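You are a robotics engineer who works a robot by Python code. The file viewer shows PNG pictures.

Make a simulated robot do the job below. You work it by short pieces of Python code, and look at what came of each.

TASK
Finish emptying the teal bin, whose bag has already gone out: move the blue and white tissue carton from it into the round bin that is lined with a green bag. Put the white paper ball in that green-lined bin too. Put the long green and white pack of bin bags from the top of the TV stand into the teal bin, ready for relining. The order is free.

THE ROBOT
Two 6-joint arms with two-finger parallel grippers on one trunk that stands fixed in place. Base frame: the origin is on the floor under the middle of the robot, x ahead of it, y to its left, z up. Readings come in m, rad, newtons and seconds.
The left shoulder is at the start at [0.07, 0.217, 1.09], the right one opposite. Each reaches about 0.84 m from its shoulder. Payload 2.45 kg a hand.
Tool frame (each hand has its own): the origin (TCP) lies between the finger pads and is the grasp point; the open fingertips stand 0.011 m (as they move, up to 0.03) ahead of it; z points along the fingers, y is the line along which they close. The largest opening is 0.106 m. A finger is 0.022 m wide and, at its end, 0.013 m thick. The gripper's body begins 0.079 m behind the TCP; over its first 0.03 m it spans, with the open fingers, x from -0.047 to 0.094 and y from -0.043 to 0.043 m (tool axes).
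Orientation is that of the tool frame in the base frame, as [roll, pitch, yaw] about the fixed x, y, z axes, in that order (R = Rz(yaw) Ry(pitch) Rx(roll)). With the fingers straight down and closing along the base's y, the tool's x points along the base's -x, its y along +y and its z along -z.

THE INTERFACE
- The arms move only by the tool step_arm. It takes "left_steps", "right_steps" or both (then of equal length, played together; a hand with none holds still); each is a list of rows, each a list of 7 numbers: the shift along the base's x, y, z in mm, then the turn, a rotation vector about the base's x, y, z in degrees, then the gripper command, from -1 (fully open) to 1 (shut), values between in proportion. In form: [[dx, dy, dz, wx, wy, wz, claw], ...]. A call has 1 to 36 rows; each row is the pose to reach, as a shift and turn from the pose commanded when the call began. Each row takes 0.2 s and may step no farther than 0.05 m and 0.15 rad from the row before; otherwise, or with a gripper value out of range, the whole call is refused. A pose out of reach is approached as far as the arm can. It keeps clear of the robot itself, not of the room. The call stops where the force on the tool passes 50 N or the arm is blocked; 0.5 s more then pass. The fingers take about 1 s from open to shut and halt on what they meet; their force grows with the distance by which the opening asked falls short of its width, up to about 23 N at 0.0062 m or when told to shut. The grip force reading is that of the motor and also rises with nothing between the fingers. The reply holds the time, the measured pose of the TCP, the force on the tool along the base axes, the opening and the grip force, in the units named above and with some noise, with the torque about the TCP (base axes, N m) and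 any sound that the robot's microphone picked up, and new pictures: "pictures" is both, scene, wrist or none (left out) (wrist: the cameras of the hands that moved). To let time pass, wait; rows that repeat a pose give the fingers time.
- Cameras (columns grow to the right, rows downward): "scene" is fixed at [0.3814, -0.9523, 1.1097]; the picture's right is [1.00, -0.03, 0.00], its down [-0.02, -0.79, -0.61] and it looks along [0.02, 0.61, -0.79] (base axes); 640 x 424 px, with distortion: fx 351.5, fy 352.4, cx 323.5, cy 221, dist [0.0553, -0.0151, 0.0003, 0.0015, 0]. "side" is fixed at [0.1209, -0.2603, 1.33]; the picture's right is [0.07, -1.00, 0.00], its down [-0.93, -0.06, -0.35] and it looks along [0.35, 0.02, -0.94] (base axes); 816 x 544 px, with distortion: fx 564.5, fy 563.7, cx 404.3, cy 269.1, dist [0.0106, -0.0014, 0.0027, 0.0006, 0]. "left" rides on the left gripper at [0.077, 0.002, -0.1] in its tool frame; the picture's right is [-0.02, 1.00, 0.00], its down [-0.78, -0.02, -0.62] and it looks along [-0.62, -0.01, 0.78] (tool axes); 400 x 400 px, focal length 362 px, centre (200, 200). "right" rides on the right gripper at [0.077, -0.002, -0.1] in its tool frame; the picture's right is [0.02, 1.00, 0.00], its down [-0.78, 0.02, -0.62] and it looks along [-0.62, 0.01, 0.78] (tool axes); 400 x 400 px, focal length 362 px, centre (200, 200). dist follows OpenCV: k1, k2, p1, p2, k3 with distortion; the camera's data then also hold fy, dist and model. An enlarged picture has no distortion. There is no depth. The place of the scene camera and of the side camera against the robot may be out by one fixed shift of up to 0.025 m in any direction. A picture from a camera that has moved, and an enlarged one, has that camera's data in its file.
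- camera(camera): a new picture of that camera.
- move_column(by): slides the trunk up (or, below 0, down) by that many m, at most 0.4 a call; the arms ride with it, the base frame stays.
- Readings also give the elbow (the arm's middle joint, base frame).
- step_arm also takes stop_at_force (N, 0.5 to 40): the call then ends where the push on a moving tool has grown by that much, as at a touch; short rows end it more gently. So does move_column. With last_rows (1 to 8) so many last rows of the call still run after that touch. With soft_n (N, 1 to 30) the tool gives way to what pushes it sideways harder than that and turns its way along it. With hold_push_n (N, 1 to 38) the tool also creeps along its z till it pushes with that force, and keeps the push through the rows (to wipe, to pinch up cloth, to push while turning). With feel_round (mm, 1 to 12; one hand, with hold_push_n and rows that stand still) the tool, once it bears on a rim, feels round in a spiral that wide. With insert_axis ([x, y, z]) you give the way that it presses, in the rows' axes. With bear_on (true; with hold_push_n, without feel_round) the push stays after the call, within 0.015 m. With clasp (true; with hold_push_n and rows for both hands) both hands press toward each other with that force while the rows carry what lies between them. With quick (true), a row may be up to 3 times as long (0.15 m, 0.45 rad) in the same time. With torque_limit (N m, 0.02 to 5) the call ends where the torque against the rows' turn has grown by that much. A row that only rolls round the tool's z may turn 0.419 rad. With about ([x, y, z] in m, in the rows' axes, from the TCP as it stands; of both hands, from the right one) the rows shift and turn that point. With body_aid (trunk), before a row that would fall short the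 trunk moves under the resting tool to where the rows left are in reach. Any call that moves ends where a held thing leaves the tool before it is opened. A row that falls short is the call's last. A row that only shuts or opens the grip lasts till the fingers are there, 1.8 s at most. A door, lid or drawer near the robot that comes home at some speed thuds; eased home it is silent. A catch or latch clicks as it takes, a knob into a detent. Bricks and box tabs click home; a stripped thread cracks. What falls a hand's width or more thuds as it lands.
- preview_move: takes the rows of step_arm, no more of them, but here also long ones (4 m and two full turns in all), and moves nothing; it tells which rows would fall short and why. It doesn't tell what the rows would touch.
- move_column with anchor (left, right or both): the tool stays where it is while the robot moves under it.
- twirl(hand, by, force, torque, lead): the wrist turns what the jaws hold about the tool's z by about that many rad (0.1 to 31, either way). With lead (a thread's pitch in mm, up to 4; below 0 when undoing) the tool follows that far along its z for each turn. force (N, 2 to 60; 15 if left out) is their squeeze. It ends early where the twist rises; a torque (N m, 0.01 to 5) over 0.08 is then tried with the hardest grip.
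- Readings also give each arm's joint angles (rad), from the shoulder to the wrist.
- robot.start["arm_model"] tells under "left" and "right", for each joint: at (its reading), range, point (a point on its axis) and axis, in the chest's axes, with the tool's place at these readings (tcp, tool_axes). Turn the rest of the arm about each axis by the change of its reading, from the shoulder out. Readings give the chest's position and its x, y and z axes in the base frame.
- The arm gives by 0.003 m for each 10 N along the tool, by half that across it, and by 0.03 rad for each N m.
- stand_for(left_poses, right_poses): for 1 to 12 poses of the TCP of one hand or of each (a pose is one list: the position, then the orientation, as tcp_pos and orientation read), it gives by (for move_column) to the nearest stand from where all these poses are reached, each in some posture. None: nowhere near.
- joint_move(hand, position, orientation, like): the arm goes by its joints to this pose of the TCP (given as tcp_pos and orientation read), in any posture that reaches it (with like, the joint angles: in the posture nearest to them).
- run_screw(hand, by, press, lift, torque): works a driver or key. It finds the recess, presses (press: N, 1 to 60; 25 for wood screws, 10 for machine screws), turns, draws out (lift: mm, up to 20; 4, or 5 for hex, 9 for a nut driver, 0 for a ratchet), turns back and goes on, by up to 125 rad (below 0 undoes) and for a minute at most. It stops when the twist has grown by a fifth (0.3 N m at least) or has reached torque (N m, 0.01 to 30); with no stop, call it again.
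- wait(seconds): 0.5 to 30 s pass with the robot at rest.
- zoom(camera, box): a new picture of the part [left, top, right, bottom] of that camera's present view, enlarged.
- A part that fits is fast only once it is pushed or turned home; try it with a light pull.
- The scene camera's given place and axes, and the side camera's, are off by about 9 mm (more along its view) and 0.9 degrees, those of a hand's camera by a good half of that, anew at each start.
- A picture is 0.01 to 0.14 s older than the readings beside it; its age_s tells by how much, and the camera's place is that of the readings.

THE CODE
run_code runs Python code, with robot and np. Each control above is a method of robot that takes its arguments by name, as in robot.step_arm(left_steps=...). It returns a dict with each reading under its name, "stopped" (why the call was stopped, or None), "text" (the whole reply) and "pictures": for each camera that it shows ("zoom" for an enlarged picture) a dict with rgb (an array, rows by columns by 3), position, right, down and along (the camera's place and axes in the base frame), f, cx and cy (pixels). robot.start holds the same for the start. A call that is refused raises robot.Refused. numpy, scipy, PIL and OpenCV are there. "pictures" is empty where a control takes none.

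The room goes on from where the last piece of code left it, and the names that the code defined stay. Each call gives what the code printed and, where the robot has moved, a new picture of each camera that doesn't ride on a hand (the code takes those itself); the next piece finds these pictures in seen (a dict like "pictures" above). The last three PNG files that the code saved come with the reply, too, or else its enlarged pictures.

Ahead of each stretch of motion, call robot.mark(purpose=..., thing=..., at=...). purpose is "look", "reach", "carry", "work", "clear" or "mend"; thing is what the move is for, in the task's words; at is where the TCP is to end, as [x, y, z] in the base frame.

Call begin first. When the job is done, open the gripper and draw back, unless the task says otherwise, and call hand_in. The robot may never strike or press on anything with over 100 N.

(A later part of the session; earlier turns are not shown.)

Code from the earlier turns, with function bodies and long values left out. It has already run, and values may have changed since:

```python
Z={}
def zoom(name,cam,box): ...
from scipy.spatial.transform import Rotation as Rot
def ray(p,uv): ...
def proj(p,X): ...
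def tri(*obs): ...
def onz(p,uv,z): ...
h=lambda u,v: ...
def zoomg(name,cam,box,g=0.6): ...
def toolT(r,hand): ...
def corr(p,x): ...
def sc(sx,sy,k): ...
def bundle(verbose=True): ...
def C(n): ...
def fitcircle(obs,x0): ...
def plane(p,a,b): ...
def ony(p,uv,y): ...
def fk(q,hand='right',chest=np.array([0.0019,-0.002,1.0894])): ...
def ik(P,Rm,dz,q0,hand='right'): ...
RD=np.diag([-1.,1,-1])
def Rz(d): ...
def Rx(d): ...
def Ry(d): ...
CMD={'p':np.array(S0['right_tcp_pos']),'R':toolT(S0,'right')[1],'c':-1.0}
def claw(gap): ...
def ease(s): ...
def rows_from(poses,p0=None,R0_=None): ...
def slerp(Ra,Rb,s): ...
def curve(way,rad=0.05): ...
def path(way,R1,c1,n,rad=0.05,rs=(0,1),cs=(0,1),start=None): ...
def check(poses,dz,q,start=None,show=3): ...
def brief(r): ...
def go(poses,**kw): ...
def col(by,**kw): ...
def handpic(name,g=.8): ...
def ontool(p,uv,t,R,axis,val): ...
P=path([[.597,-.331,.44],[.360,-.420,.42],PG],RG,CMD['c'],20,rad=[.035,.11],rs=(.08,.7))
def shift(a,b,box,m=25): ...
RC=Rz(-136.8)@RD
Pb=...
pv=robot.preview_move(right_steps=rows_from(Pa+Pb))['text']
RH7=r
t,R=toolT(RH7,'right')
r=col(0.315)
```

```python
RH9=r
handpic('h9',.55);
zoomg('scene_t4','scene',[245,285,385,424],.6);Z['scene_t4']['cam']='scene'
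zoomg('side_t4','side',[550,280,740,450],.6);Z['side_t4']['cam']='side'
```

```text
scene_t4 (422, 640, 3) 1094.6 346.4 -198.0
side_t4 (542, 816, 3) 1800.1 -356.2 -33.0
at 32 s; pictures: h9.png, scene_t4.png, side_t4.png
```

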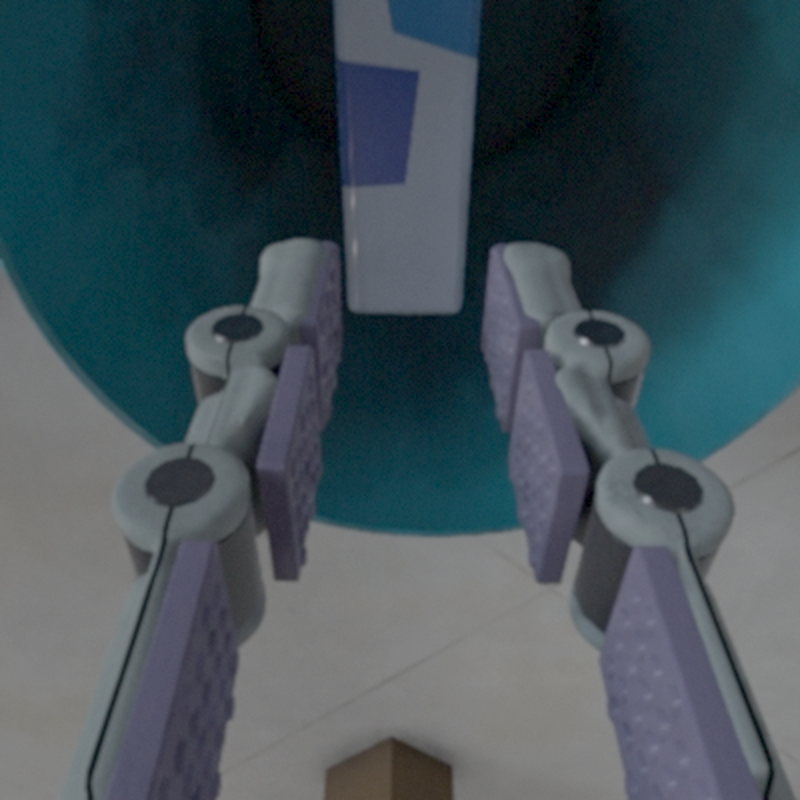

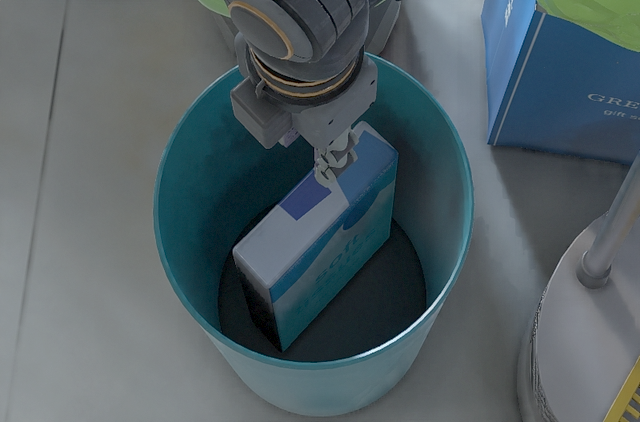

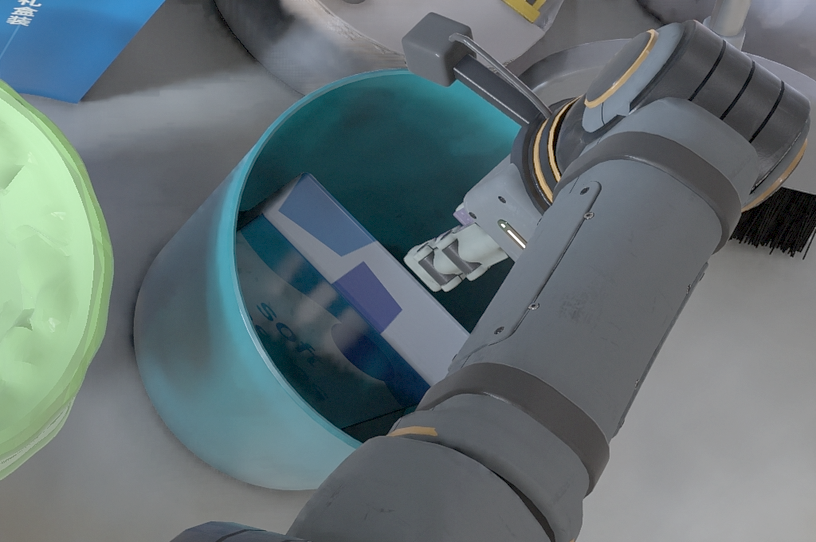

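```python
t,R=toolT(RH9,'right')
E=np.array([R.T@(onz(C('h9'),h(*uv),.228)-t) for uv in [(333,5),(481,5),(348,305),(464,305),(406,314)]]);print(E)
ang=np.degrees(np.arctan2((E[0,1]+E[1,1]-E[2,1]-E[3,1]),(E[0,0]+E[1,0]-E[2,0]-E[3,0])));print(ang)
ymid=np.interp(0,[E[2:4,0].mean(),E[:2,0].mean()],[E[2:4,1].mean(),E[:2,1].mean()])
cen=t+R@np.array([E[4,0]+.0735,ymid,0]);print('centre',cen)
RC2=R@Rz(ang);RC2=Rz(np.degrees(np.arctan2(-RC2[1,0],-RC2[0,0])))@RD;print(Rot.from_matrix(RC2).as_euler('xyz'))
CMD['p'],CMD['R']=t,R
tg=cen-.003*RC2[:,0];tg[2]=t[2]-.02
robot.mark(purpose='mend',thing='blue and white tissue carton',at=[round(tg[0],3),round(tg[1],3),.197])
P=path([tg],RC2,claw(.072),3)
r=go(P)
r=col(.197-r['right_tcp_pos'][2])
assert r['stopped'] is None
CMD['p']=toolT(r,'right')[0]
r=go([(CMD['p'],RC2,1.0)]*3)
handpic('h10',.55);
zoomg('scene_t5','scene',[245,285,385,424],.55);
zoomg('side_t5','side',[550,280,740,450],.55);
```

```text
[[ 0.0303 -0.0237  0.1414]
 [ 0.0311  0.0186  0.1412]
 [-0.0686 -0.022   0.1418]
 [-0.0676  0.0209  0.1416]
 [-0.072  -0.0005  0.1417]]
-1.1268714305751566
centre [ 0.3734 -0.6677  0.3694]
[3.1416 0.     0.7757]
clock: 33.8
left_tcp_pos: [0.4223, 0.2166, 0.3724]
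left_orientation: [3.14, -0.002, 3.141]
left_contact_force: [-0.7, 0.4, 0.3]
left_moment: [-0.01, 0.02, 0.04]
left_finger_gap: 0.1057
left_grip_force: 0.1
left_joint angles: [0.009, 0.003, 0.0, 1.82, 0.002, -1.829, 0.0]
left_elbow: [0.1036, 0.2194, 0.5344]
right_tcp_pos: [0.3702, -0.6698, 0.352]
right_orientation: [-3.139, -0.001, 0.773]
right_contact_force: [0.6, 0.5, 0.2]
right_moment: [0.01, 0.0, 0.02]
right_finger_gap: 0.0721
right_grip_force: 0.1
right_joint angles: [0.284, 0.934, 0.0, 0.698, 0.927, -1.311, 1.679]
right_elbow: [0.1458, -0.4581, 0.6692]
right joints allow a turn about the tool's z of: [1.222, -4.538]
trunk travel left (down, up): [-0.305, 0.635]
chest position: [0.0015, -0.0012, 0.8317]
chest axes: [[1.0, 0.0, -0.0021], [0.0, 1.0, 0.0015], [0.0021, -0.0015, 1.0]]
clock: 36.4
left_tcp_pos: [0.422, 0.216, 0.2166]
left_orientation: [3.14, -0.002, 3.141]
left_contact_force: [1.1, 0.1, -0.4]
left_moment: [0.01, -0.01, 0.01]
left_finger_gap: 0.1057
left_grip_force: 0.0
left_joint angles: [0.012, 0.0, 0.0, 1.82, -0.002, -1.833, 0.0]
left_elbow: [0.1051, 0.2172, 0.3787]
right_tcp_pos: [0.3709, -0.6698, 0.1971]
right_orientation: [-3.139, -0.001, 0.773]
right_contact_force: [-0.2, -0.1, 0.1]
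right_moment: [-0.04, 0.03, 0.02]
right_finger_gap: 0.0721
right_grip_force: 0.0
right_joint angles: [0.283, 0.935, 0.0, 0.698, 0.929, -1.312, 1.679]
right_elbow: [0.147, -0.4586, 0.5177]
trunk travel left (down, up): [-0.15, 0.79]
chest position: [0.0014, -0.0001, 0.6768]
chest axes: [[1.0, 0.0, -0.0021], [0.0, 1.0, 0.0016], [0.0021, -0.0016, 1.0]]
clock: 38.5
left_tcp_pos: [0.422, 0.217, 0.2159]
left_orientation: [3.14, -0.002, 3.141]
left_contact_force: [-0.4, -0.3, -0.3]
left_mean force: [0.1, 0.09, 0.04]
left_moment: [-0.03, -0.03, 0.0]
left_finger_gap: 0.1057
left_grip_force: 0.1
left_joint angles: [0.009, 0.002, 0.0, 1.82, 0.002, -1.831, 0.0]
left_elbow: [0.1046, 0.2198, 0.3795]
right_tcp_pos: [0.3713, -0.6699, 0.1974]
right_orientation: [-3.139, -0.001, 0.776]
right_contact_force: [0.7, 0.4, 3.0]
right_mean force: [0.13, -0.07, 1.12]
right_moment: [0.08, 0.08, 0.06]
right_finger_gap: 0.0414
right_grip_force: 22.8
right_joint angles: [0.283, 0.934, 0.0, 0.7, 0.929, -1.309, 1.674]
right_elbow: [0.147, -0.4586, 0.5177]
right joints allow a turn about the tool's z of: [1.222, -4.538]
trunk travel left (down, up): [-0.15, 0.79]
chest position: [0.0013, 0.0002, 0.6768]
chest axes: [[1.0, 0.0, -0.0019], [0.0, 1.0, 0.0011], [0.0019, -0.0011, 1.0]]
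scene_t5 (422, 640, 3) 1094.6 346.4 -198.0
side_t5 (542, 816, 3) 1800.1 -356.2 -33.0
at 38 s; pictures: scene, side, h10.png, scene_t5.png, side_t5.png
```

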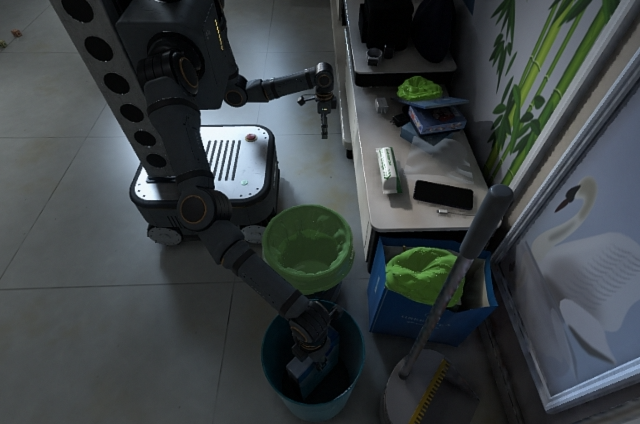

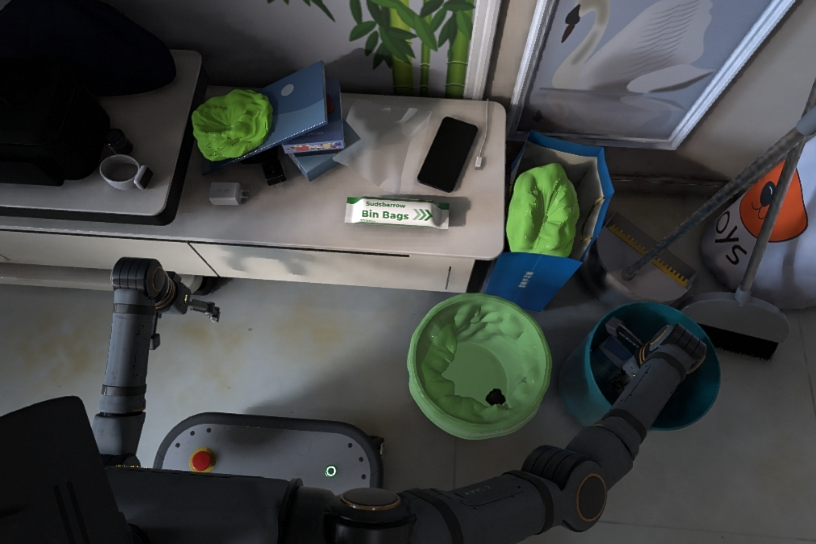

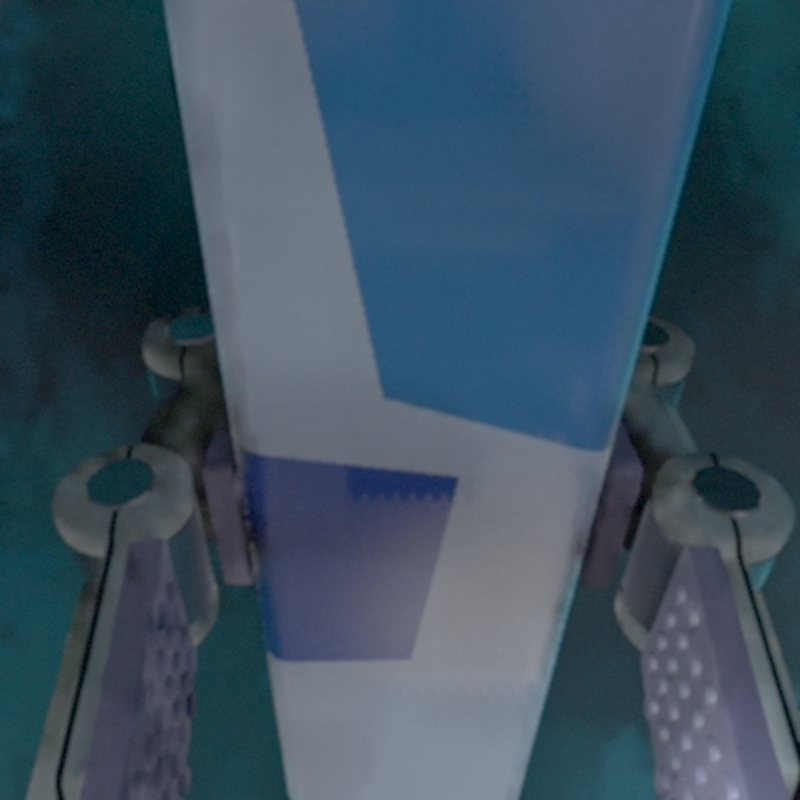

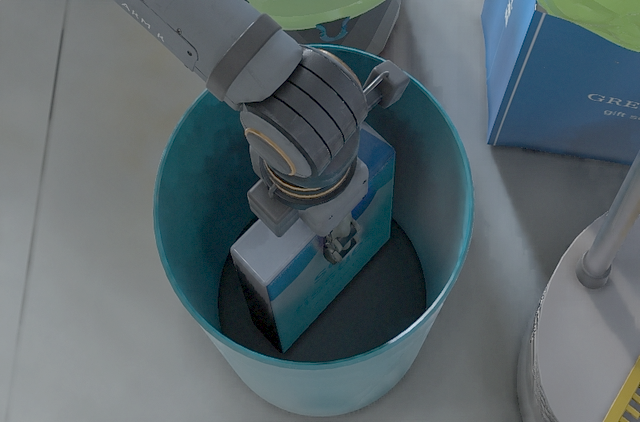

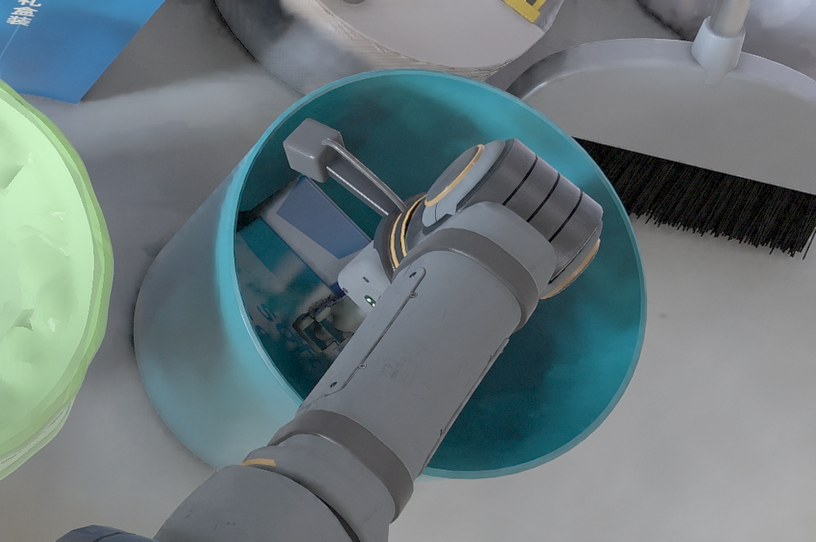

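```python
robot.mark(purpose='carry',thing='blue and white tissue carton',at=[.369,-.372,.197])
P=path([CMD['p']+[0,-.002,.04]],RC2,1.0,6)
r=go(P)
handpic('h11',.55);
print(shift('h10','h11',(170,180,250,260)))
zoomg('scene_t6','scene',[245,285,385,424],.55);
```

```text
clock: 40.0
left_tcp_pos: [0.4223, 0.2167, 0.2162]
left_orientation: [3.14, -0.002, 3.141]
left_contact_force: [0.9, -0.1, -1.0]
left_moment: [0.0, -0.02, -0.02]
left_finger_gap: 0.1057
left_grip_force: 0.1
left_joint angles: [0.01, 0.002, 0.0, 1.82, 0.002, -1.831, 0.0]
left_elbow: [0.1046, 0.2187, 0.3806]
right_tcp_pos: [0.3704, -0.6717, 0.2349]
right_orientation: [3.139, -0.002, 0.775]
right_contact_force: [-0.4, -0.1, 0.4]
right_moment: [0.01, -0.03, -0.02]
right_finger_gap: 0.0414
right_grip_force: 23.8
right_joint angles: [0.168, 1.035, 0.0, 0.871, 1.045, -1.368, 1.765]
right_elbow: [0.1248, -0.4724, 0.5324]
right joints allow a turn about the tool's z of: [1.222, -4.712]
trunk travel left (down, up): [-0.15, 0.79]
chest position: [0.0014, -0.0001, 0.6768]
chest axes: [[1.0, 0.0, -0.002], [0.0, 1.0, 0.0016], [0.002, -0.0016, 1.0]]
(0, 0, 0.99)
scene_t6 (422, 640, 3) 1094.6 346.4 -198.0
at 40 s; pictures: scene, side, h11.png, scene_t6.png
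```

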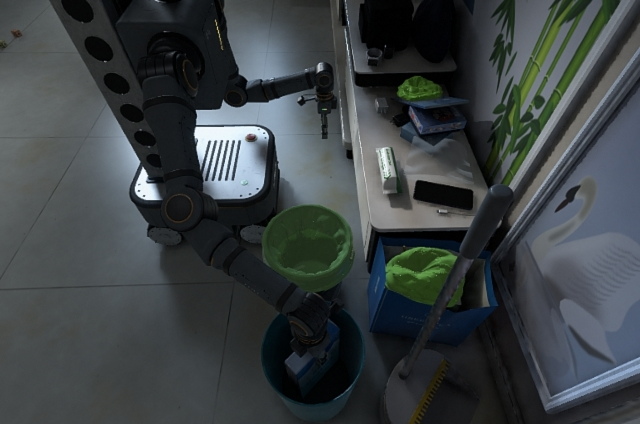

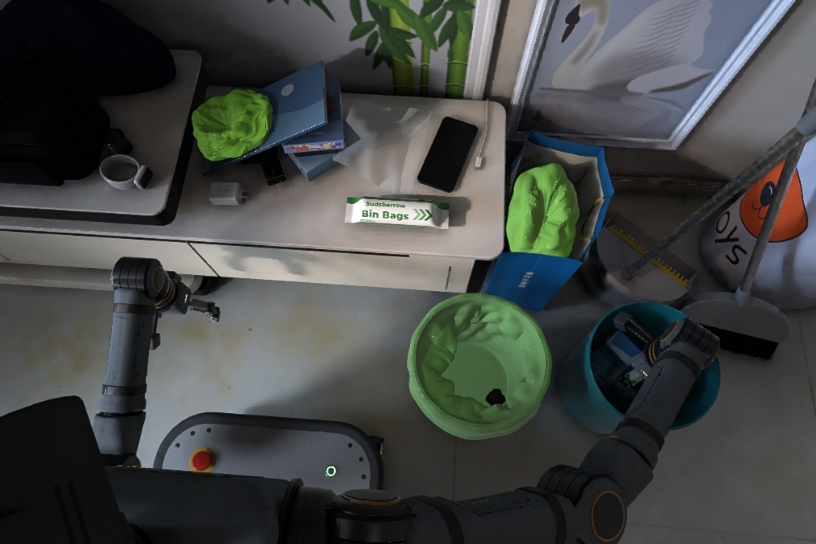

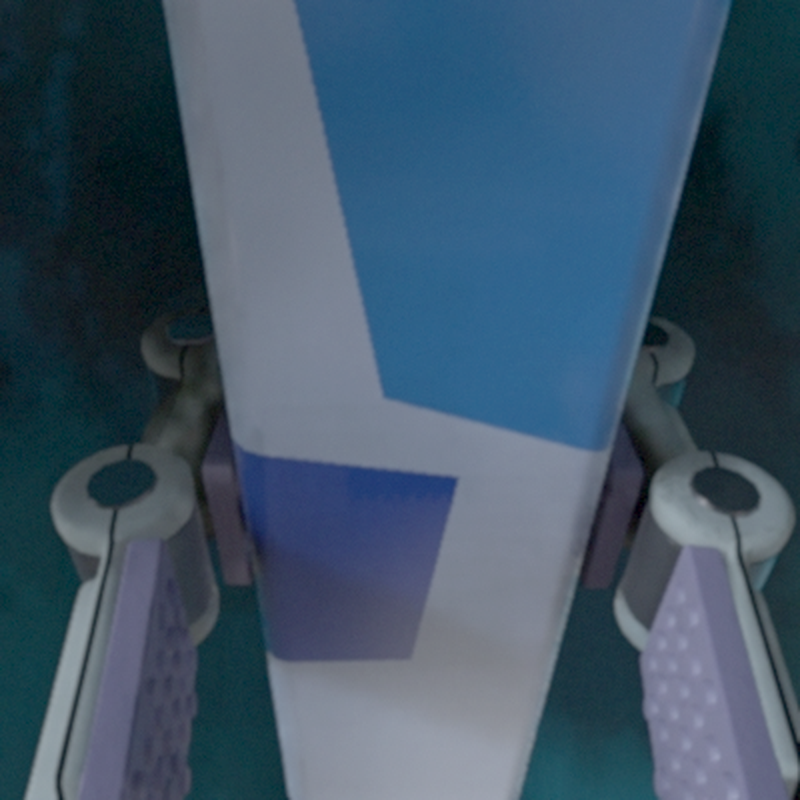

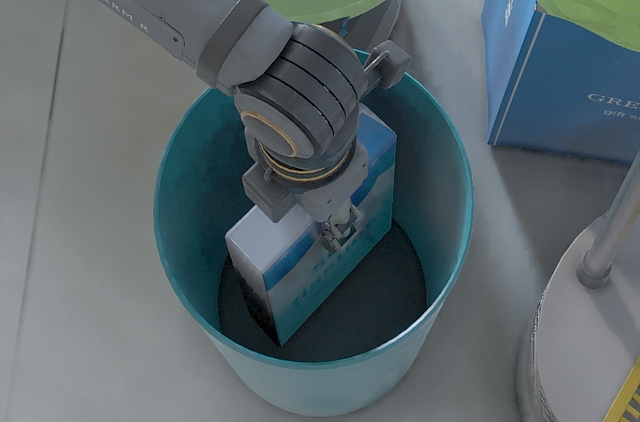

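```python
r=col(0.28)
assert r['stopped'] is None
CMD['p']=toolT(r,'right')[0]
RCG=Rz(-165)@RD
P=path([[.369,-.373,.517],[.369,-.373,.435]],RCG,CMD['c'],16,rad=[.05],rs=(0,1))
q=check(P,-.132,np.array(r['right_joint angles']),show=1)
pv=robot.preview_move(right_steps=rows_from(P))['text'];print(pv)
handpic('h12',.55);print(shift('h10','h12',(170,180,250,260)))
zoomg('scene_t7','scene',[215,200,445,424],.6);Z['scene_t7']['cam']='scene'
```

```text
clock: 44.1
left_tcp_pos: [0.4227, 0.2167, 0.4949]
left_orientation: [3.14, -0.002, 3.141]
left_contact_force: [-0.9, 0.8, -0.9]
left_moment: [0.01, -0.01, 0.0]
left_finger_gap: 0.1057
left_grip_force: 0.0
left_joint angles: [0.01, 0.002, 0.0, 1.817, 0.0, -1.827, 0.0]
left_elbow: [0.1048, 0.2162, 0.6595]
right_tcp_pos: [0.3701, -0.6727, 0.5138]
right_orientation: [3.139, -0.002, 0.775]
right_contact_force: [0.2, 0.2, -0.8]
right_moment: [0.02, 0.03, 0.01]
right_finger_gap: 0.0414
right_grip_force: 22.7
right_joint angles: [0.171, 1.031, 0.0, 0.867, 1.042, -1.367, 1.763]
right_elbow: [0.1256, -0.4744, 0.8132]
trunk travel left (down, up): [-0.43, 0.51]
chest position: [0.0013, -0.0011, 0.9584]
chest axes: [[1.0, 0.0, -0.0021], [0.0, 1.0, 0.0016], [0.0021, -0.0016, 1.0]]
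0 [ 0.37  -0.669  0.514] [ 0.17  1.02  0.    0.86  1.03 -1.37  1.77] err 0.0000 marg 0.64 [ 0.13 -0.47  0.81]
1 [ 0.37  -0.657  0.514] [ 0.11  1.04  0.    0.94  1.07 -1.36  1.85] err 0.0000 marg 0.65 [ 0.12 -0.47  0.81]
2 [ 0.37  -0.639  0.514] [ 0.02  1.07  0.    1.06  1.12 -1.35  1.95] err 0.0000 marg 0.66 [ 0.1  -0.48  0.82]
3 [ 0.37  -0.616  0.514] [-0.08  1.1   0.    1.18  1.16 -1.32  2.09] err 0.0000 marg 0.68 [ 0.09 -0.48  0.82]
4 [ 0.37  -0.589  0.515] [-0.17  1.13  0.    1.31  1.19 -1.3   2.24] err 0.0000 marg 0.71 [ 0.08 -0.49  0.83]
5 [ 0.37  -0.558  0.515] [-0.24  1.16  0.    1.43  1.19 -1.28  2.39] err 0.0000 marg 0.61 [ 0.07 -0.49  0.84]
6 [ 0.37  -0.525  0.515] [-0.29  1.16  0.    1.55  1.17 -1.27  2.55] err 0.0000 marg 0.45 [ 0.07 -0.49  0.84]
7 [ 0.369 -0.491  0.516] [-0.31  1.14  0.    1.65  1.12 -1.3   2.7 ] err 0.0000 marg 0.30 [ 0.06 -0.49  0.83]
8 [ 0.369 -0.458  0.516] [-0.3   1.08  0.    1.74  1.05 -1.35  2.82] err 0.0000 marg 0.18 [ 0.06 -0.48  0.82]
9 [ 0.369 -0.425  0.516] [-0.28  1.    0.    1.82  0.95 -1.43  2.93] err 0.0000 marg 0.08 [ 0.05 -0.47  0.8 ]
10 [ 0.369 -0.395  0.511] [-0.25  0.87  0.    1.87  0.84 -1.51  2.99] err 0.0000 marg 0.02 [ 0.05 -0.45  0.77]
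11 [ 0.369 -0.377  0.491] [-0.23  0.74  0.    1.85  0.72 -1.55  2.98] err 0.0000 marg 0.02 [ 0.05 -0.42  0.74]
12 [ 0.369 -0.373  0.468] [-0.22  0.66  0.    1.79  0.64 -1.53  2.97] err 0.0000 marg 0.03 [ 0.05 -0.4   0.72]
13 [ 0.369 -0.373  0.451] [-0.21  0.61  0.    1.74  0.6  -1.5   2.95] err 0.0000 marg 0.05 [ 0.05 -0.39  0.71]
14 [ 0.369 -0.373  0.439] [-0.2   0.58  0.    1.71  0.57 -1.48  2.95] err 0.0000 marg 0.05 [ 0.05 -0.38  0.71]
15 [ 0.369 -0.373  0.435] [-0.2   0.57  0.    1.69  0.56 -1.48  2.95] err 0.0000 marg 0.06 [ 0.05 -0.38  0.71]
max step 0.033817145636327255 0.04792423655668994
every row is in reach
(0, 0, 0.98)
scene_t7 (422, 640, 3) 674.6 307.9 40.1
at 44 s; pictures: scene, side, h12.png, scene_t7.png
```

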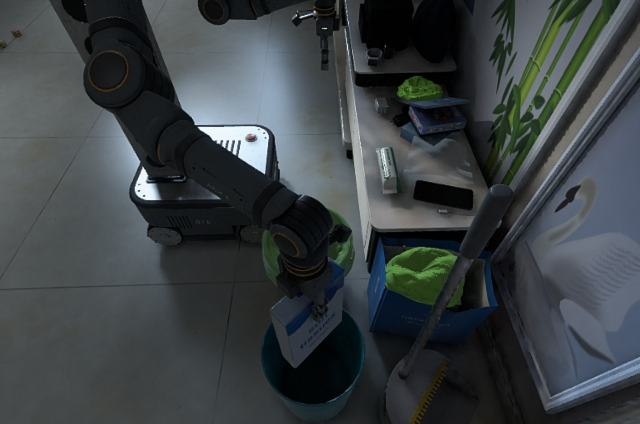

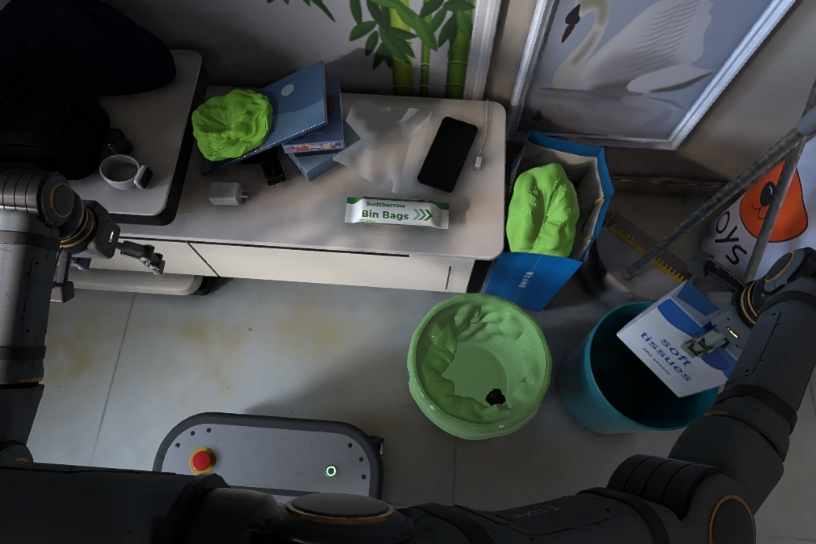

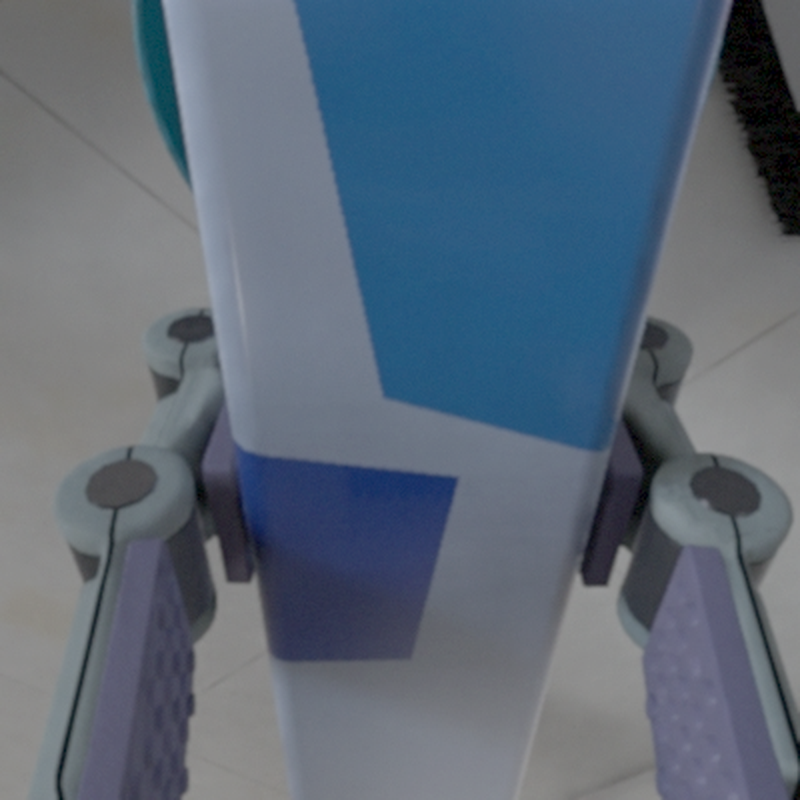

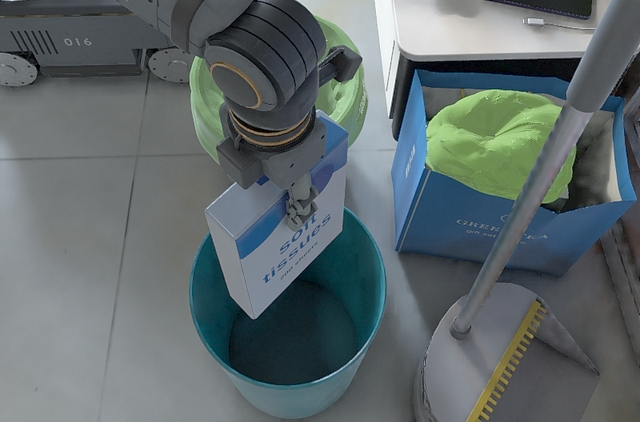

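```python
RCG=Rz(-164)@RD
P=path([[.369,-.372,.515],[.369,-.372,.43]],RCG,CMD['c'],16,rad=[.05],rs=(.3,1))
q=check(P,-.132,np.array(r['right_joint angles']),show=2)
pv=robot.preview_move(right_steps=rows_from(P))['text'];print(pv)
assert 'every row is in reach' in pv
r=go(P)
handpic('h13',.7);print(shift('h10','h13',(170,180,250,260)))
zoomg('scene_g5','scene',[215,170,425,310],.8);Z['scene_g5']['cam']='scene'
zoomg('side_g5','side',[365,270,615,445],.9);Z['side_g5']['cam']='side'
```

```text
0 [ 0.37  -0.669  0.514] [ 0.17  1.02  0.    0.86  1.03 -1.37  1.76] err 0.0000 marg 0.64 [ 0.13 -0.47  0.81]
2 [ 0.37  -0.639  0.514] [ 0.02  1.07  0.    1.06  1.12 -1.35  1.91] err 0.0000 marg 0.66 [ 0.1  -0.48  0.82]
4 [ 0.37  -0.588  0.514] [-0.17  1.13  0.    1.31  1.19 -1.3   2.12] err 0.0000 marg 0.71 [ 0.08 -0.49  0.83]
6 [ 0.37  -0.524  0.514] [-0.29  1.16  0.    1.55  1.17 -1.28  2.42] err 0.0000 marg 0.58 [ 0.07 -0.49  0.84]
8 [ 0.369 -0.455  0.515] [-0.3   1.07  0.    1.74  1.03 -1.36  2.73] err 0.0000 marg 0.27 [ 0.06 -0.48  0.81]
10 [ 0.369 -0.392  0.508] [-0.25  0.85  0.    1.86  0.82 -1.52  2.92] err 0.0000 marg 0.08 [ 0.05 -0.44  0.76]
12 [ 0.369 -0.372  0.464] [-0.22  0.64  0.    1.78  0.63 -1.53  2.92] err 0.0000 marg 0.08 [ 0.05 -0.4   0.72]
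14 [ 0.369 -0.372  0.434] [-0.2   0.57  0.    1.69  0.56 -1.48  2.92] err 0.0000 marg 0.08 [ 0.05 -0.38  0.71]
15 [ 0.369 -0.372  0.43 ] [-0.2   0.56  0.    1.68  0.55 -1.47  2.92] err 0.0000 marg 0.08 [ 0.05 -0.37  0.71]
max step 0.034202442300583606 0.0661378749977622
every row is in reach
clock: 47.9
left_tcp_pos: [0.4223, 0.2171, 0.4971]
left_orientation: [3.14, -0.002, 3.141]
left_contact_force: [-0.9, -0.4, 1.0]
left_moment: [0.0, 0.02, -0.01]
left_finger_gap: 0.1057
left_grip_force: 0.0
left_joint angles: [0.009, 0.002, 0.0, 1.819, 0.0, -1.827, 0.0]
left_elbow: [0.1048, 0.2162, 0.6595]
right_tcp_pos: [0.369, -0.371, 0.4326]
right_orientation: [-3.137, -0.003, 0.281]
right_contact_force: [-0.2, -0.3, -0.2]
right_moment: [0.01, -0.02, 0.01]
right_finger_gap: 0.0414
right_grip_force: 22.5
right_joint angles: [-0.202, 0.567, 0.0, 1.695, 0.562, -1.471, 2.927]
right_elbow: [0.0473, -0.3771, 0.7054]
right joints allow a turn about the tool's z of: [0.0, -5.934]
trunk travel left (down, up): [-0.43, 0.51]
chest position: [0.0026, -0.0007, 0.9576]
chest axes: [[1.0, 0.0, -0.0019], [0.0, 1.0, 0.0008], [0.0019, -0.0008, 1.0]]
(1, 0, 0.86)
scene_g5 (422, 640, 3) 1066.1 330.8 154.1
side_g5 (542, 816, 3) 1749.5 143.1 -2.3
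at 48 s; pictures: scene, side, h13.png, scene_g5.png, side_g5.png
```

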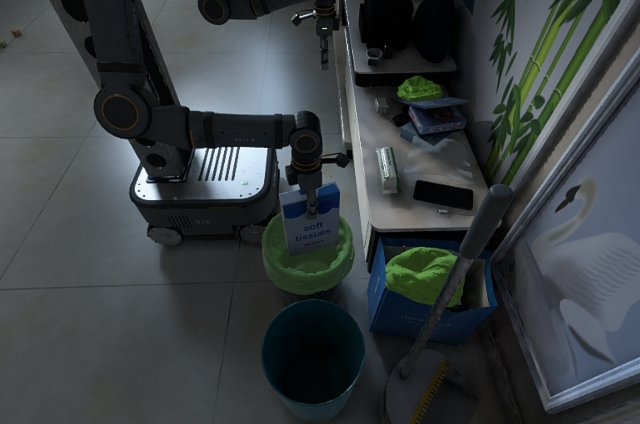

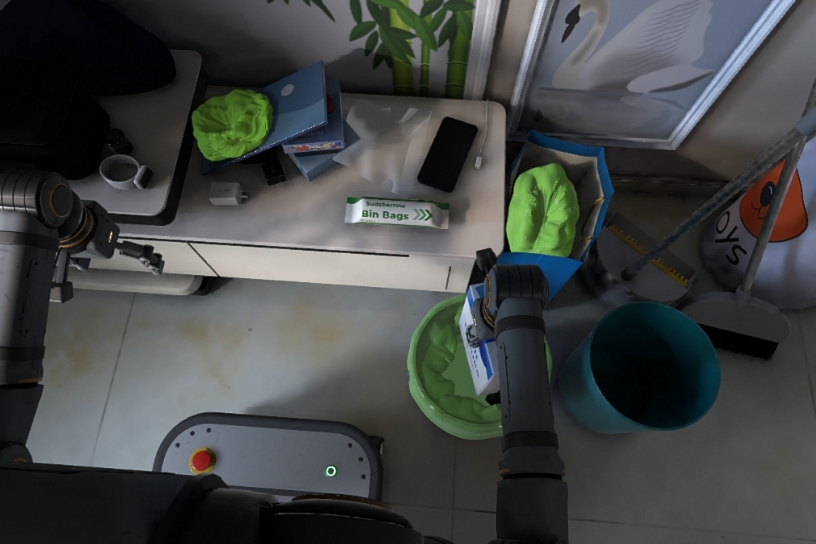

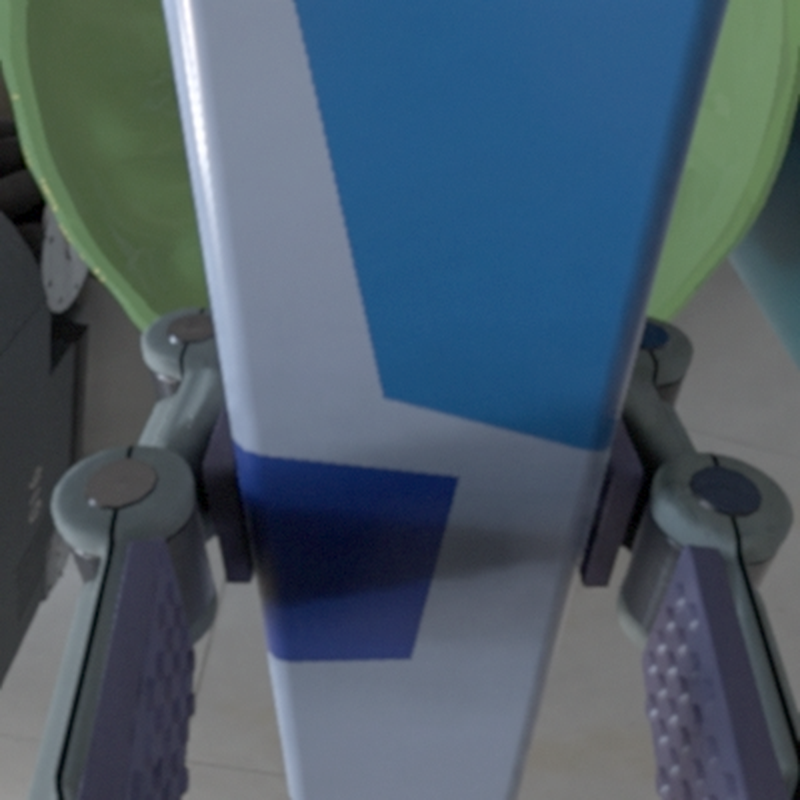

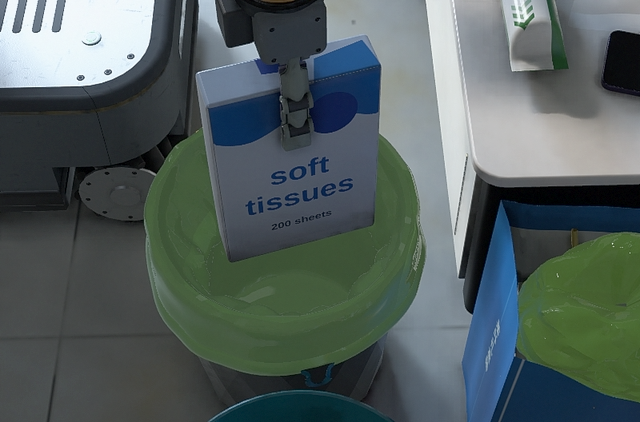

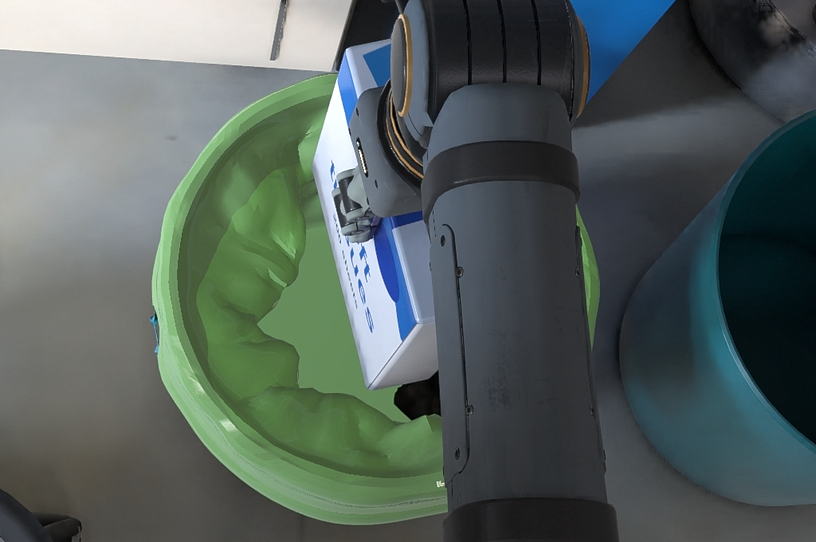

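```python
print('bottom corners',onz(C('side_g5'),(368,390),.243),onz(C('side_g5'),(312,170),.243),onz(C('scene_g5'),(231,263),.243),onz(C('scene_g5'),(374,226),.243))
for th in (40,45,50):
  RP=Rx(th)@Rz(-90)@RD
  for dz in (-.30,-.32,-.34):
    out=[]
    for z in (.381,.45):
        q,e,mg,el=ik(np.array([.6005,-.25,z]),RP,dz,[.8,.3,0,.7,1,-1.7,1.4]);out.append((q.round(2).tolist(),round(e,4)))
    print(th,dz,out)
RP=Rx(45)@Rz(-90)@RD
st={'p':np.array([.371,-.372,.197]),'R':RCG,'c':claw(.066)}
Pp=path([[.371,-.372,.31],[.47,-.33,.43],[.6005,-.262,.465],[.6005,-.256,.43]],RP,claw(.08),22,rad=[.04,.08,.035],rs=(.25,.92),cs=(.3,.8),start=st)
q=check(Pp,-.31,np.array(r['right_joint angles']),start=st,show=1)
```

```text
bottom corners [ 0.2967 -0.3705  0.243 ] [ 0.4307 -0.3315  0.243 ] [ 0.3099 -0.4122  0.243 ] [ 0.4467 -0.3746  0.243 ]
40 -0.3 [([0.8, 0.3, 0.0, 0.62, 0.89, -1.64, 1.3], np.float64(0.0)), ([0.76, 0.34, 0.0, 0.9, 0.95, -1.79, 1.49], np.float64(0.0))]
40 -0.32 [([0.78, 0.31, 0.0, 0.73, 0.9, -1.69, 1.36], np.float64(0.0)), ([0.77, 0.35, 0.0, 0.95, 0.96, -1.83, 1.53], np.float64(0.0))]
40 -0.34 [([0.76, 0.32, 0.0, 0.81, 0.92, -1.73, 1.42], np.float64(0.0)), ([0.78, 0.35, 0.0, 0.99, 0.98, -1.87, 1.57], np.float64(0.0))]
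45 -0.3 [([0.87, 0.31, 0.0, 0.45, 0.95, -1.62, 1.21], np.float64(0.0)), ([0.78, 0.35, 0.0, 0.82, 1.03, -1.78, 1.44], np.float64(0.0))]
45 -0.32 [([0.82, 0.33, 0.0, 0.6, 0.98, -1.68, 1.3], np.float64(0.0)), ([0.78, 0.36, 0.0, 0.88, 1.05, -1.82, 1.49], np.float64(0.0))]
45 -0.34 [([0.79, 0.34, 0.0, 0.71, 1.0, -1.72, 1.36], np.float64(0.0)), ([0.79, 0.37, 0.0, 0.93, 1.06, -1.85, 1.54], np.float64(0.0))]
50 -0.3 [([0.99, 0.32, 0.0, 0.19, 0.99, -1.58, 1.08], np.float64(0.0032)), ([0.81, 0.36, 0.0, 0.72, 1.1, -1.77, 1.39], np.float64(0.0))]
50 -0.32 [([0.9, 0.33, 0.0, 0.41, 1.03, -1.66, 1.2], np.float64(0.0)), ([0.8, 0.37, 0.0, 0.79, 1.12, -1.81, 1.45], np.float64(0.0))]
50 -0.34 [([0.84, 0.35, 0.0, 0.58, 1.07, -1.72, 1.29], np.float64(0.0)), ([0.8, 0.38, 0.0, 0.85, 1.15, -1.84, 1.5], np.float64(0.0))]
0 [ 0.371 -0.372  0.2  ] [-0.14  0.45  0.    1.49  0.46 -1.36  2.82] err 0.0000 marg 0.18 [ 0.06 -0.35  0.51]
1 [ 0.371 -0.372  0.207] [-0.15  0.46  0.    1.52  0.47 -1.37  2.84] err 0.0000 marg 0.17 [ 0.06 -0.35  0.51]
2 [ 0.371 -0.372  0.219] [-0.16  0.49  0.    1.56  0.49 -1.4   2.86] err 0.0000 marg 0.15 [ 0.06 -0.36  0.52]
3 [ 0.371 -0.372  0.235] [-0.18  0.52  0.    1.62  0.52 -1.44  2.88] err 0.0000 marg 0.12 [ 0.05 -0.36  0.52]
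4 [ 0.371 -0.372  0.254] [-0.19  0.56  0.    1.68  0.55 -1.48  2.92] err 0.0000 marg 0.08 [ 0.05 -0.38  0.53]
5 [ 0.371 -0.372  0.277] [-0.2   0.61  0.    1.75  0.6  -1.52  2.96] err 0.0000 marg 0.04 [ 0.05 -0.39  0.54]
6 [ 0.375 -0.37   0.301] [-0.19  0.65  0.    1.81  0.64 -1.57  3.  ] err 0.0006 marg 0.00 [ 0.05 -0.4   0.54]
7 [ 0.385 -0.366  0.325] [-0.19  0.74  0.    1.85  0.77 -1.54  2.96] err 0.0000 marg 0.05 [ 0.06 -0.42  0.56]
8 [ 0.402 -0.359  0.347] [-0.17  0.8   0.    1.86  0.89 -1.51  2.86] err 0.0000 marg 0.15 [ 0.07 -0.43  0.57]
9 [ 0.42  -0.351  0.369] [-0.12  0.84  0.    1.84  1.01 -1.49  2.73] err 0.0000 marg 0.27 [ 0.08 -0.44  0.58]
10 [ 0.439 -0.343  0.39 ] [-0.05  0.84  0.    1.81  1.1  -1.51  2.59] err 0.0000 marg 0.42 [ 0.09 -0.44  0.58]
11 [ 0.46  -0.333  0.409] [ 0.05  0.8   0.    1.75  1.16 -1.55  2.43] err 0.0000 marg 0.46 [ 0.11 -0.43  0.58]
12 [ 0.482 -0.323  0.425] [ 0.16  0.74  0.    1.66  1.19 -1.62  2.27] err 0.0000 marg 0.39 [ 0.13 -0.42  0.57]
13 [ 0.505 -0.312  0.437] [ 0.27  0.66  0.    1.55  1.2  -1.68  2.11] err 0.0000 marg 0.32 [ 0.16 -0.4   0.56]
14 [ 0.527 -0.3    0.445] [ 0.39  0.58  0.    1.42  1.18 -1.74  1.95] err 0.0000 marg 0.27 [ 0.19 -0.38  0.56]
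15 [ 0.549 -0.289  0.451] [ 0.5   0.52  0.    1.28  1.16 -1.78  1.8 ] err 0.0000 marg 0.22 [ 0.22 -0.36  0.57]
16 [ 0.568 -0.279  0.456] [ 0.61  0.46  0.    1.12  1.14 -1.82  1.66] err 0.0000 marg 0.19 [ 0.25 -0.35  0.58]
17 [ 0.585 -0.27   0.458] [ 0.72  0.42  0.    0.96  1.1  -1.83  1.51] err 0.0000 marg 0.18 [ 0.27 -0.34  0.6 ]
18 [ 0.596 -0.262  0.451] [ 0.77  0.38  0.    0.85  1.06 -1.81  1.46] err 0.0000 marg 0.20 [ 0.28 -0.33  0.6 ]
19 [ 0.6   -0.258  0.44 ] [ 0.79  0.37  0.    0.8   1.03 -1.78  1.43] err 0.0000 marg 0.22 [ 0.29 -0.32  0.61]
20 [ 0.6   -0.256  0.433] [ 0.79  0.36  0.    0.77  1.02 -1.77  1.41] err 0.0000 marg 0.24 [ 0.29 -0.32  0.61]
21 [ 0.6   -0.256  0.43 ] [ 0.79  0.36  0.    0.76  1.02 -1.76  1.4 ] err 0.0000 marg 0.24 [ 0.29 -0.32  0.61]
max step 0.02969985438403725 0.15038388140175488
at 48 s; pictures: none, as the robot has not moved
```

```python
p=CMD['p'].copy()
P=[(p+[.002*min(1,i/2),0,-.005*i],RCG,1.0) for i in range(1,10)]
r=go(P,stop_at_force=3)
assert r['stopped'] is None and np.linalg.norm(r['right_contact_force'])<2.5
r=col(-0.145)
assert r['stopped'] is None
handpic('h14',.7);print(shift('h10','h14',(170,180,250,260)))
zoomg('scene_g6','scene',[225,170,405,305],.8);Z['scene_g6']['cam']='scene'
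zoomg('side_g6','side',[365,285,595,445],.9);Z['side_g6']['cam']='side'
```

```text
clock: 50.2
left_tcp_pos: [0.4224, 0.2171, 0.4971]
left_orientation: [3.14, -0.002, 3.141]
left_contact_force: [-0.2, 0.0, -0.2]
left_moment: [0.01, -0.02, -0.03]
left_finger_gap: 0.1057
left_grip_force: 0.0
left_joint angles: [0.009, 0.002, 0.0, 1.82, 0.0, -1.827, 0.0]
left_elbow: [0.1048, 0.2162, 0.6595]
right_tcp_pos: [0.3705, -0.3721, 0.3872]
right_orientation: [3.14, 0.001, 0.282]
right_contact_force: [0.1, -0.4, 0.3]
right_moment: [0.0, -0.01, 0.0]
right_finger_gap: 0.0414
right_grip_force: 22.7
right_joint angles: [-0.157, 0.471, 0.0, 1.538, 0.471, -1.384, 2.843]
right_elbow: [0.0584, -0.3517, 0.6916]
right joints allow a turn about the tool's z of: [0.175, -5.76]
trunk travel left (down, up): [-0.43, 0.51]
chest position: [0.0027, -0.0007, 0.9576]
chest axes: [[1.0, 0.0, -0.002], [0.0, 1.0, 0.0007], [0.002, -0.0007, 1.0]]
clock: 52.4
left_tcp_pos: [0.4232, 0.217, 0.351]
left_orientation: [3.14, -0.002, 3.141]
left_contact_force: [-0.4, -0.2, -0.5]
left_moment: [-0.01, 0.04, 0.03]
left_finger_gap: 0.1057
left_grip_force: 0.0
left_joint angles: [0.01, 0.0, 0.0, 1.824, -0.002, -1.833, 0.0]
left_elbow: [0.1041, 0.2167, 0.5141]
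right_tcp_pos: [0.3703, -0.3715, 0.2429]
right_orientation: [3.14, 0.001, 0.282]
right_contact_force: [0.6, 0.3, 0.0]
right_moment: [0.02, 0.02, -0.01]
right_finger_gap: 0.0414
right_grip_force: 23.0
right_joint angles: [-0.159, 0.473, 0.0, 1.541, 0.471, -1.386, 2.845]
right_elbow: [0.058, -0.3534, 0.5463]
trunk travel left (down, up): [-0.285, 0.655]
chest position: [0.002, -0.0004, 0.8111]
chest axes: [[1.0, 0.0, -0.002], [0.0, 1.0, 0.0007], [0.002, -0.0007, 1.0]]
(1, 0, 0.89)
scene_g6 (422, 640, 3) 1104.7 346.8 159.7
side_g6 (542, 816, 3) 1913.5 152.0 -53.4
at 52 s; pictures: scene, side, h14.png, scene_g6.png, side_g6.png
```

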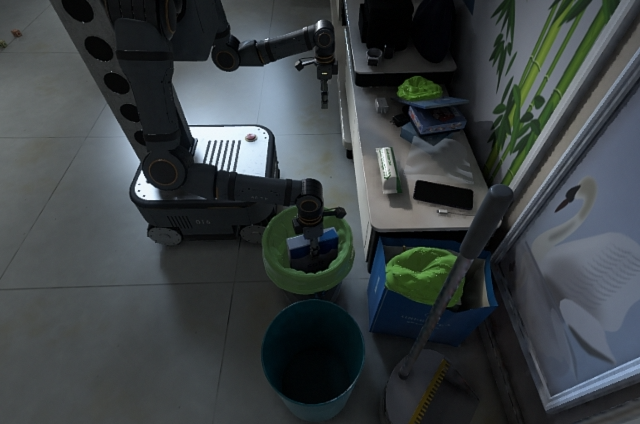

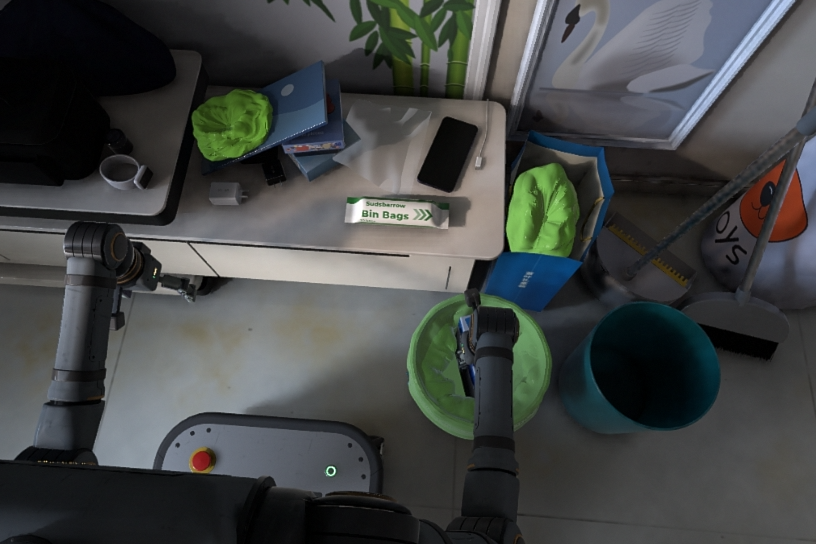

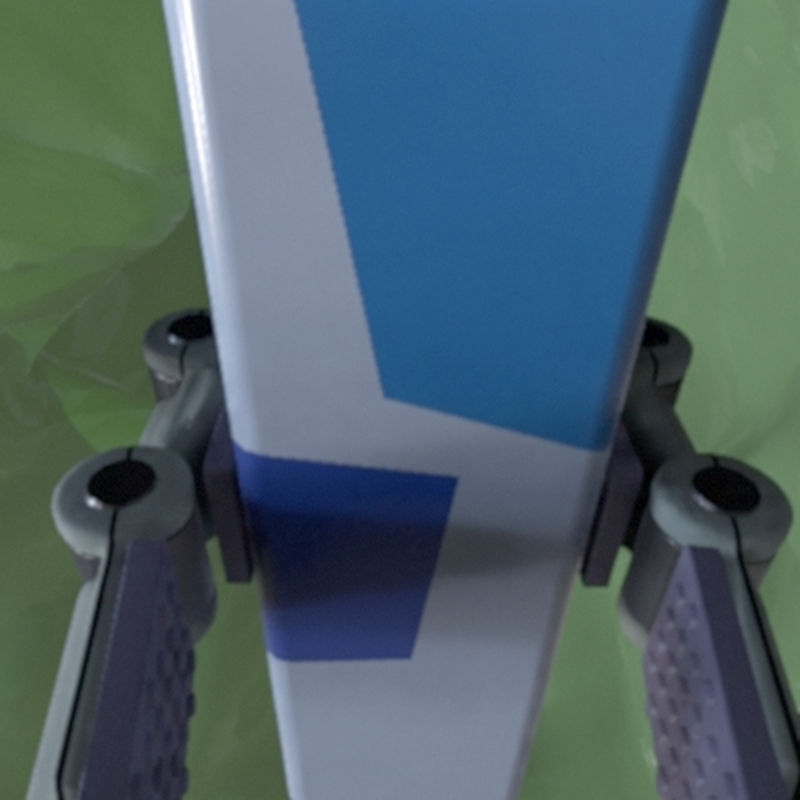

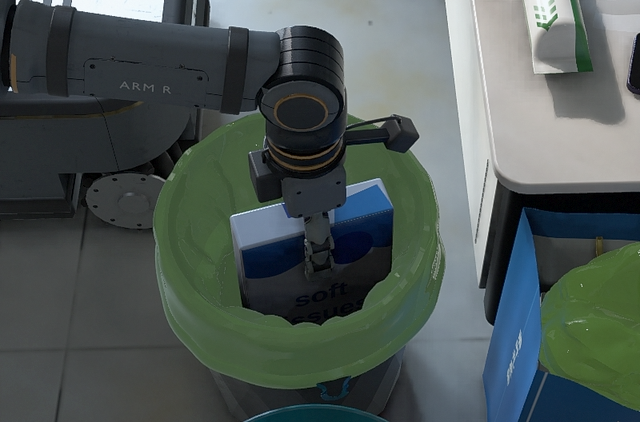

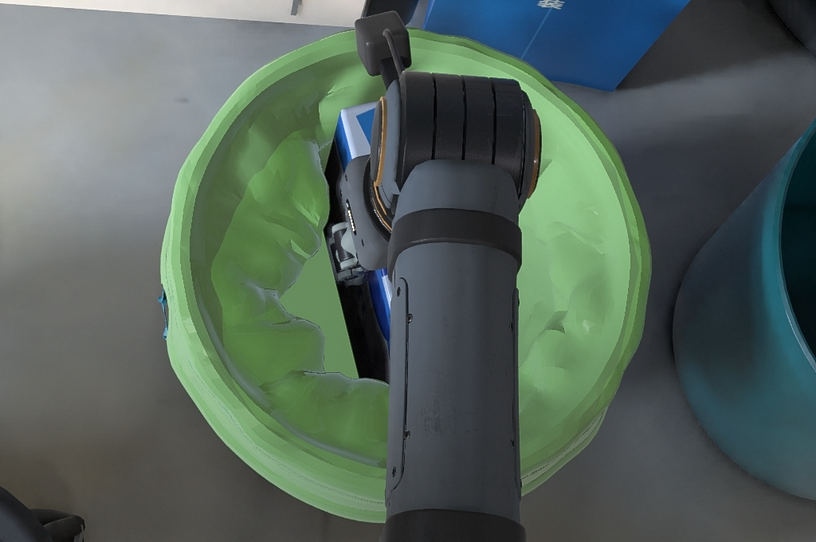

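```python
CMD['p']=toolT(r,'right')[0];p=CMD['p'].copy()
dzs=np.cumsum([.005]*6+[.003]*2+[.002]*9)
P=[(p+[0,0,-d],RCG,1.0) for d in dzs]
r=go(P,stop_at_force=2.5)
handpic('h15',.7);print(shift('h10','h15',(170,180,250,260)))
zoomg('scene_g7','scene',[225,170,405,305],.8);Z['scene_g7']['cam']='scene'
zoomg('side_g7','side',[365,285,595,445],.9);Z['side_g7']['cam']='side'
```

```text
clock: 55.9
left_tcp_pos: [0.4224, 0.2147, 0.3513]
left_orientation: [3.14, -0.002, 3.141]
left_contact_force: [-1.1, 0.7, 1.0]
left_moment: [-0.01, -0.02, 0.0]
left_finger_gap: 0.1057
left_grip_force: 0.0
left_joint angles: [0.01, 0.0, 0.0, 1.82, -0.002, -1.831, 0.0]
left_elbow: [0.1039, 0.2161, 0.5141]
right_tcp_pos: [0.3713, -0.3716, 0.1982]
right_orientation: [3.14, 0.001, 0.282]
right_contact_force: [-0.5, 0.1, 0.9]
right_moment: [0.0, -0.02, 0.0]
right_finger_gap: 0.0414
right_grip_force: 22.9
right_joint angles: [-0.101, 0.398, 0.0, 1.353, 0.414, -1.269, 2.772]
right_elbow: [0.0739, -0.331, 0.5354]
right joints allow a turn about the tool's z of: [0.175, -5.76]
trunk travel left (down, up): [-0.285, 0.655]
chest position: [0.0019, -0.0003, 0.8114]
chest axes: [[1.0, 0.0, -0.0018], [0.0, 1.0, 0.0006], [0.0018, -0.0006, 1.0]]
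stopped in row 15 (right hand): the force on the tool changed by as much as was asked; the commanded pose now lies on the row's line, as far along as the tool got
(1, 0, 0.86)
scene_g7 (422, 640, 3) 1104.7 346.8 159.7
side_g7 (542, 816, 3) 1913.5 152.0 -53.4
at 56 s; pictures: scene, side, h15.png, scene_g7.png, side_g7.png
```

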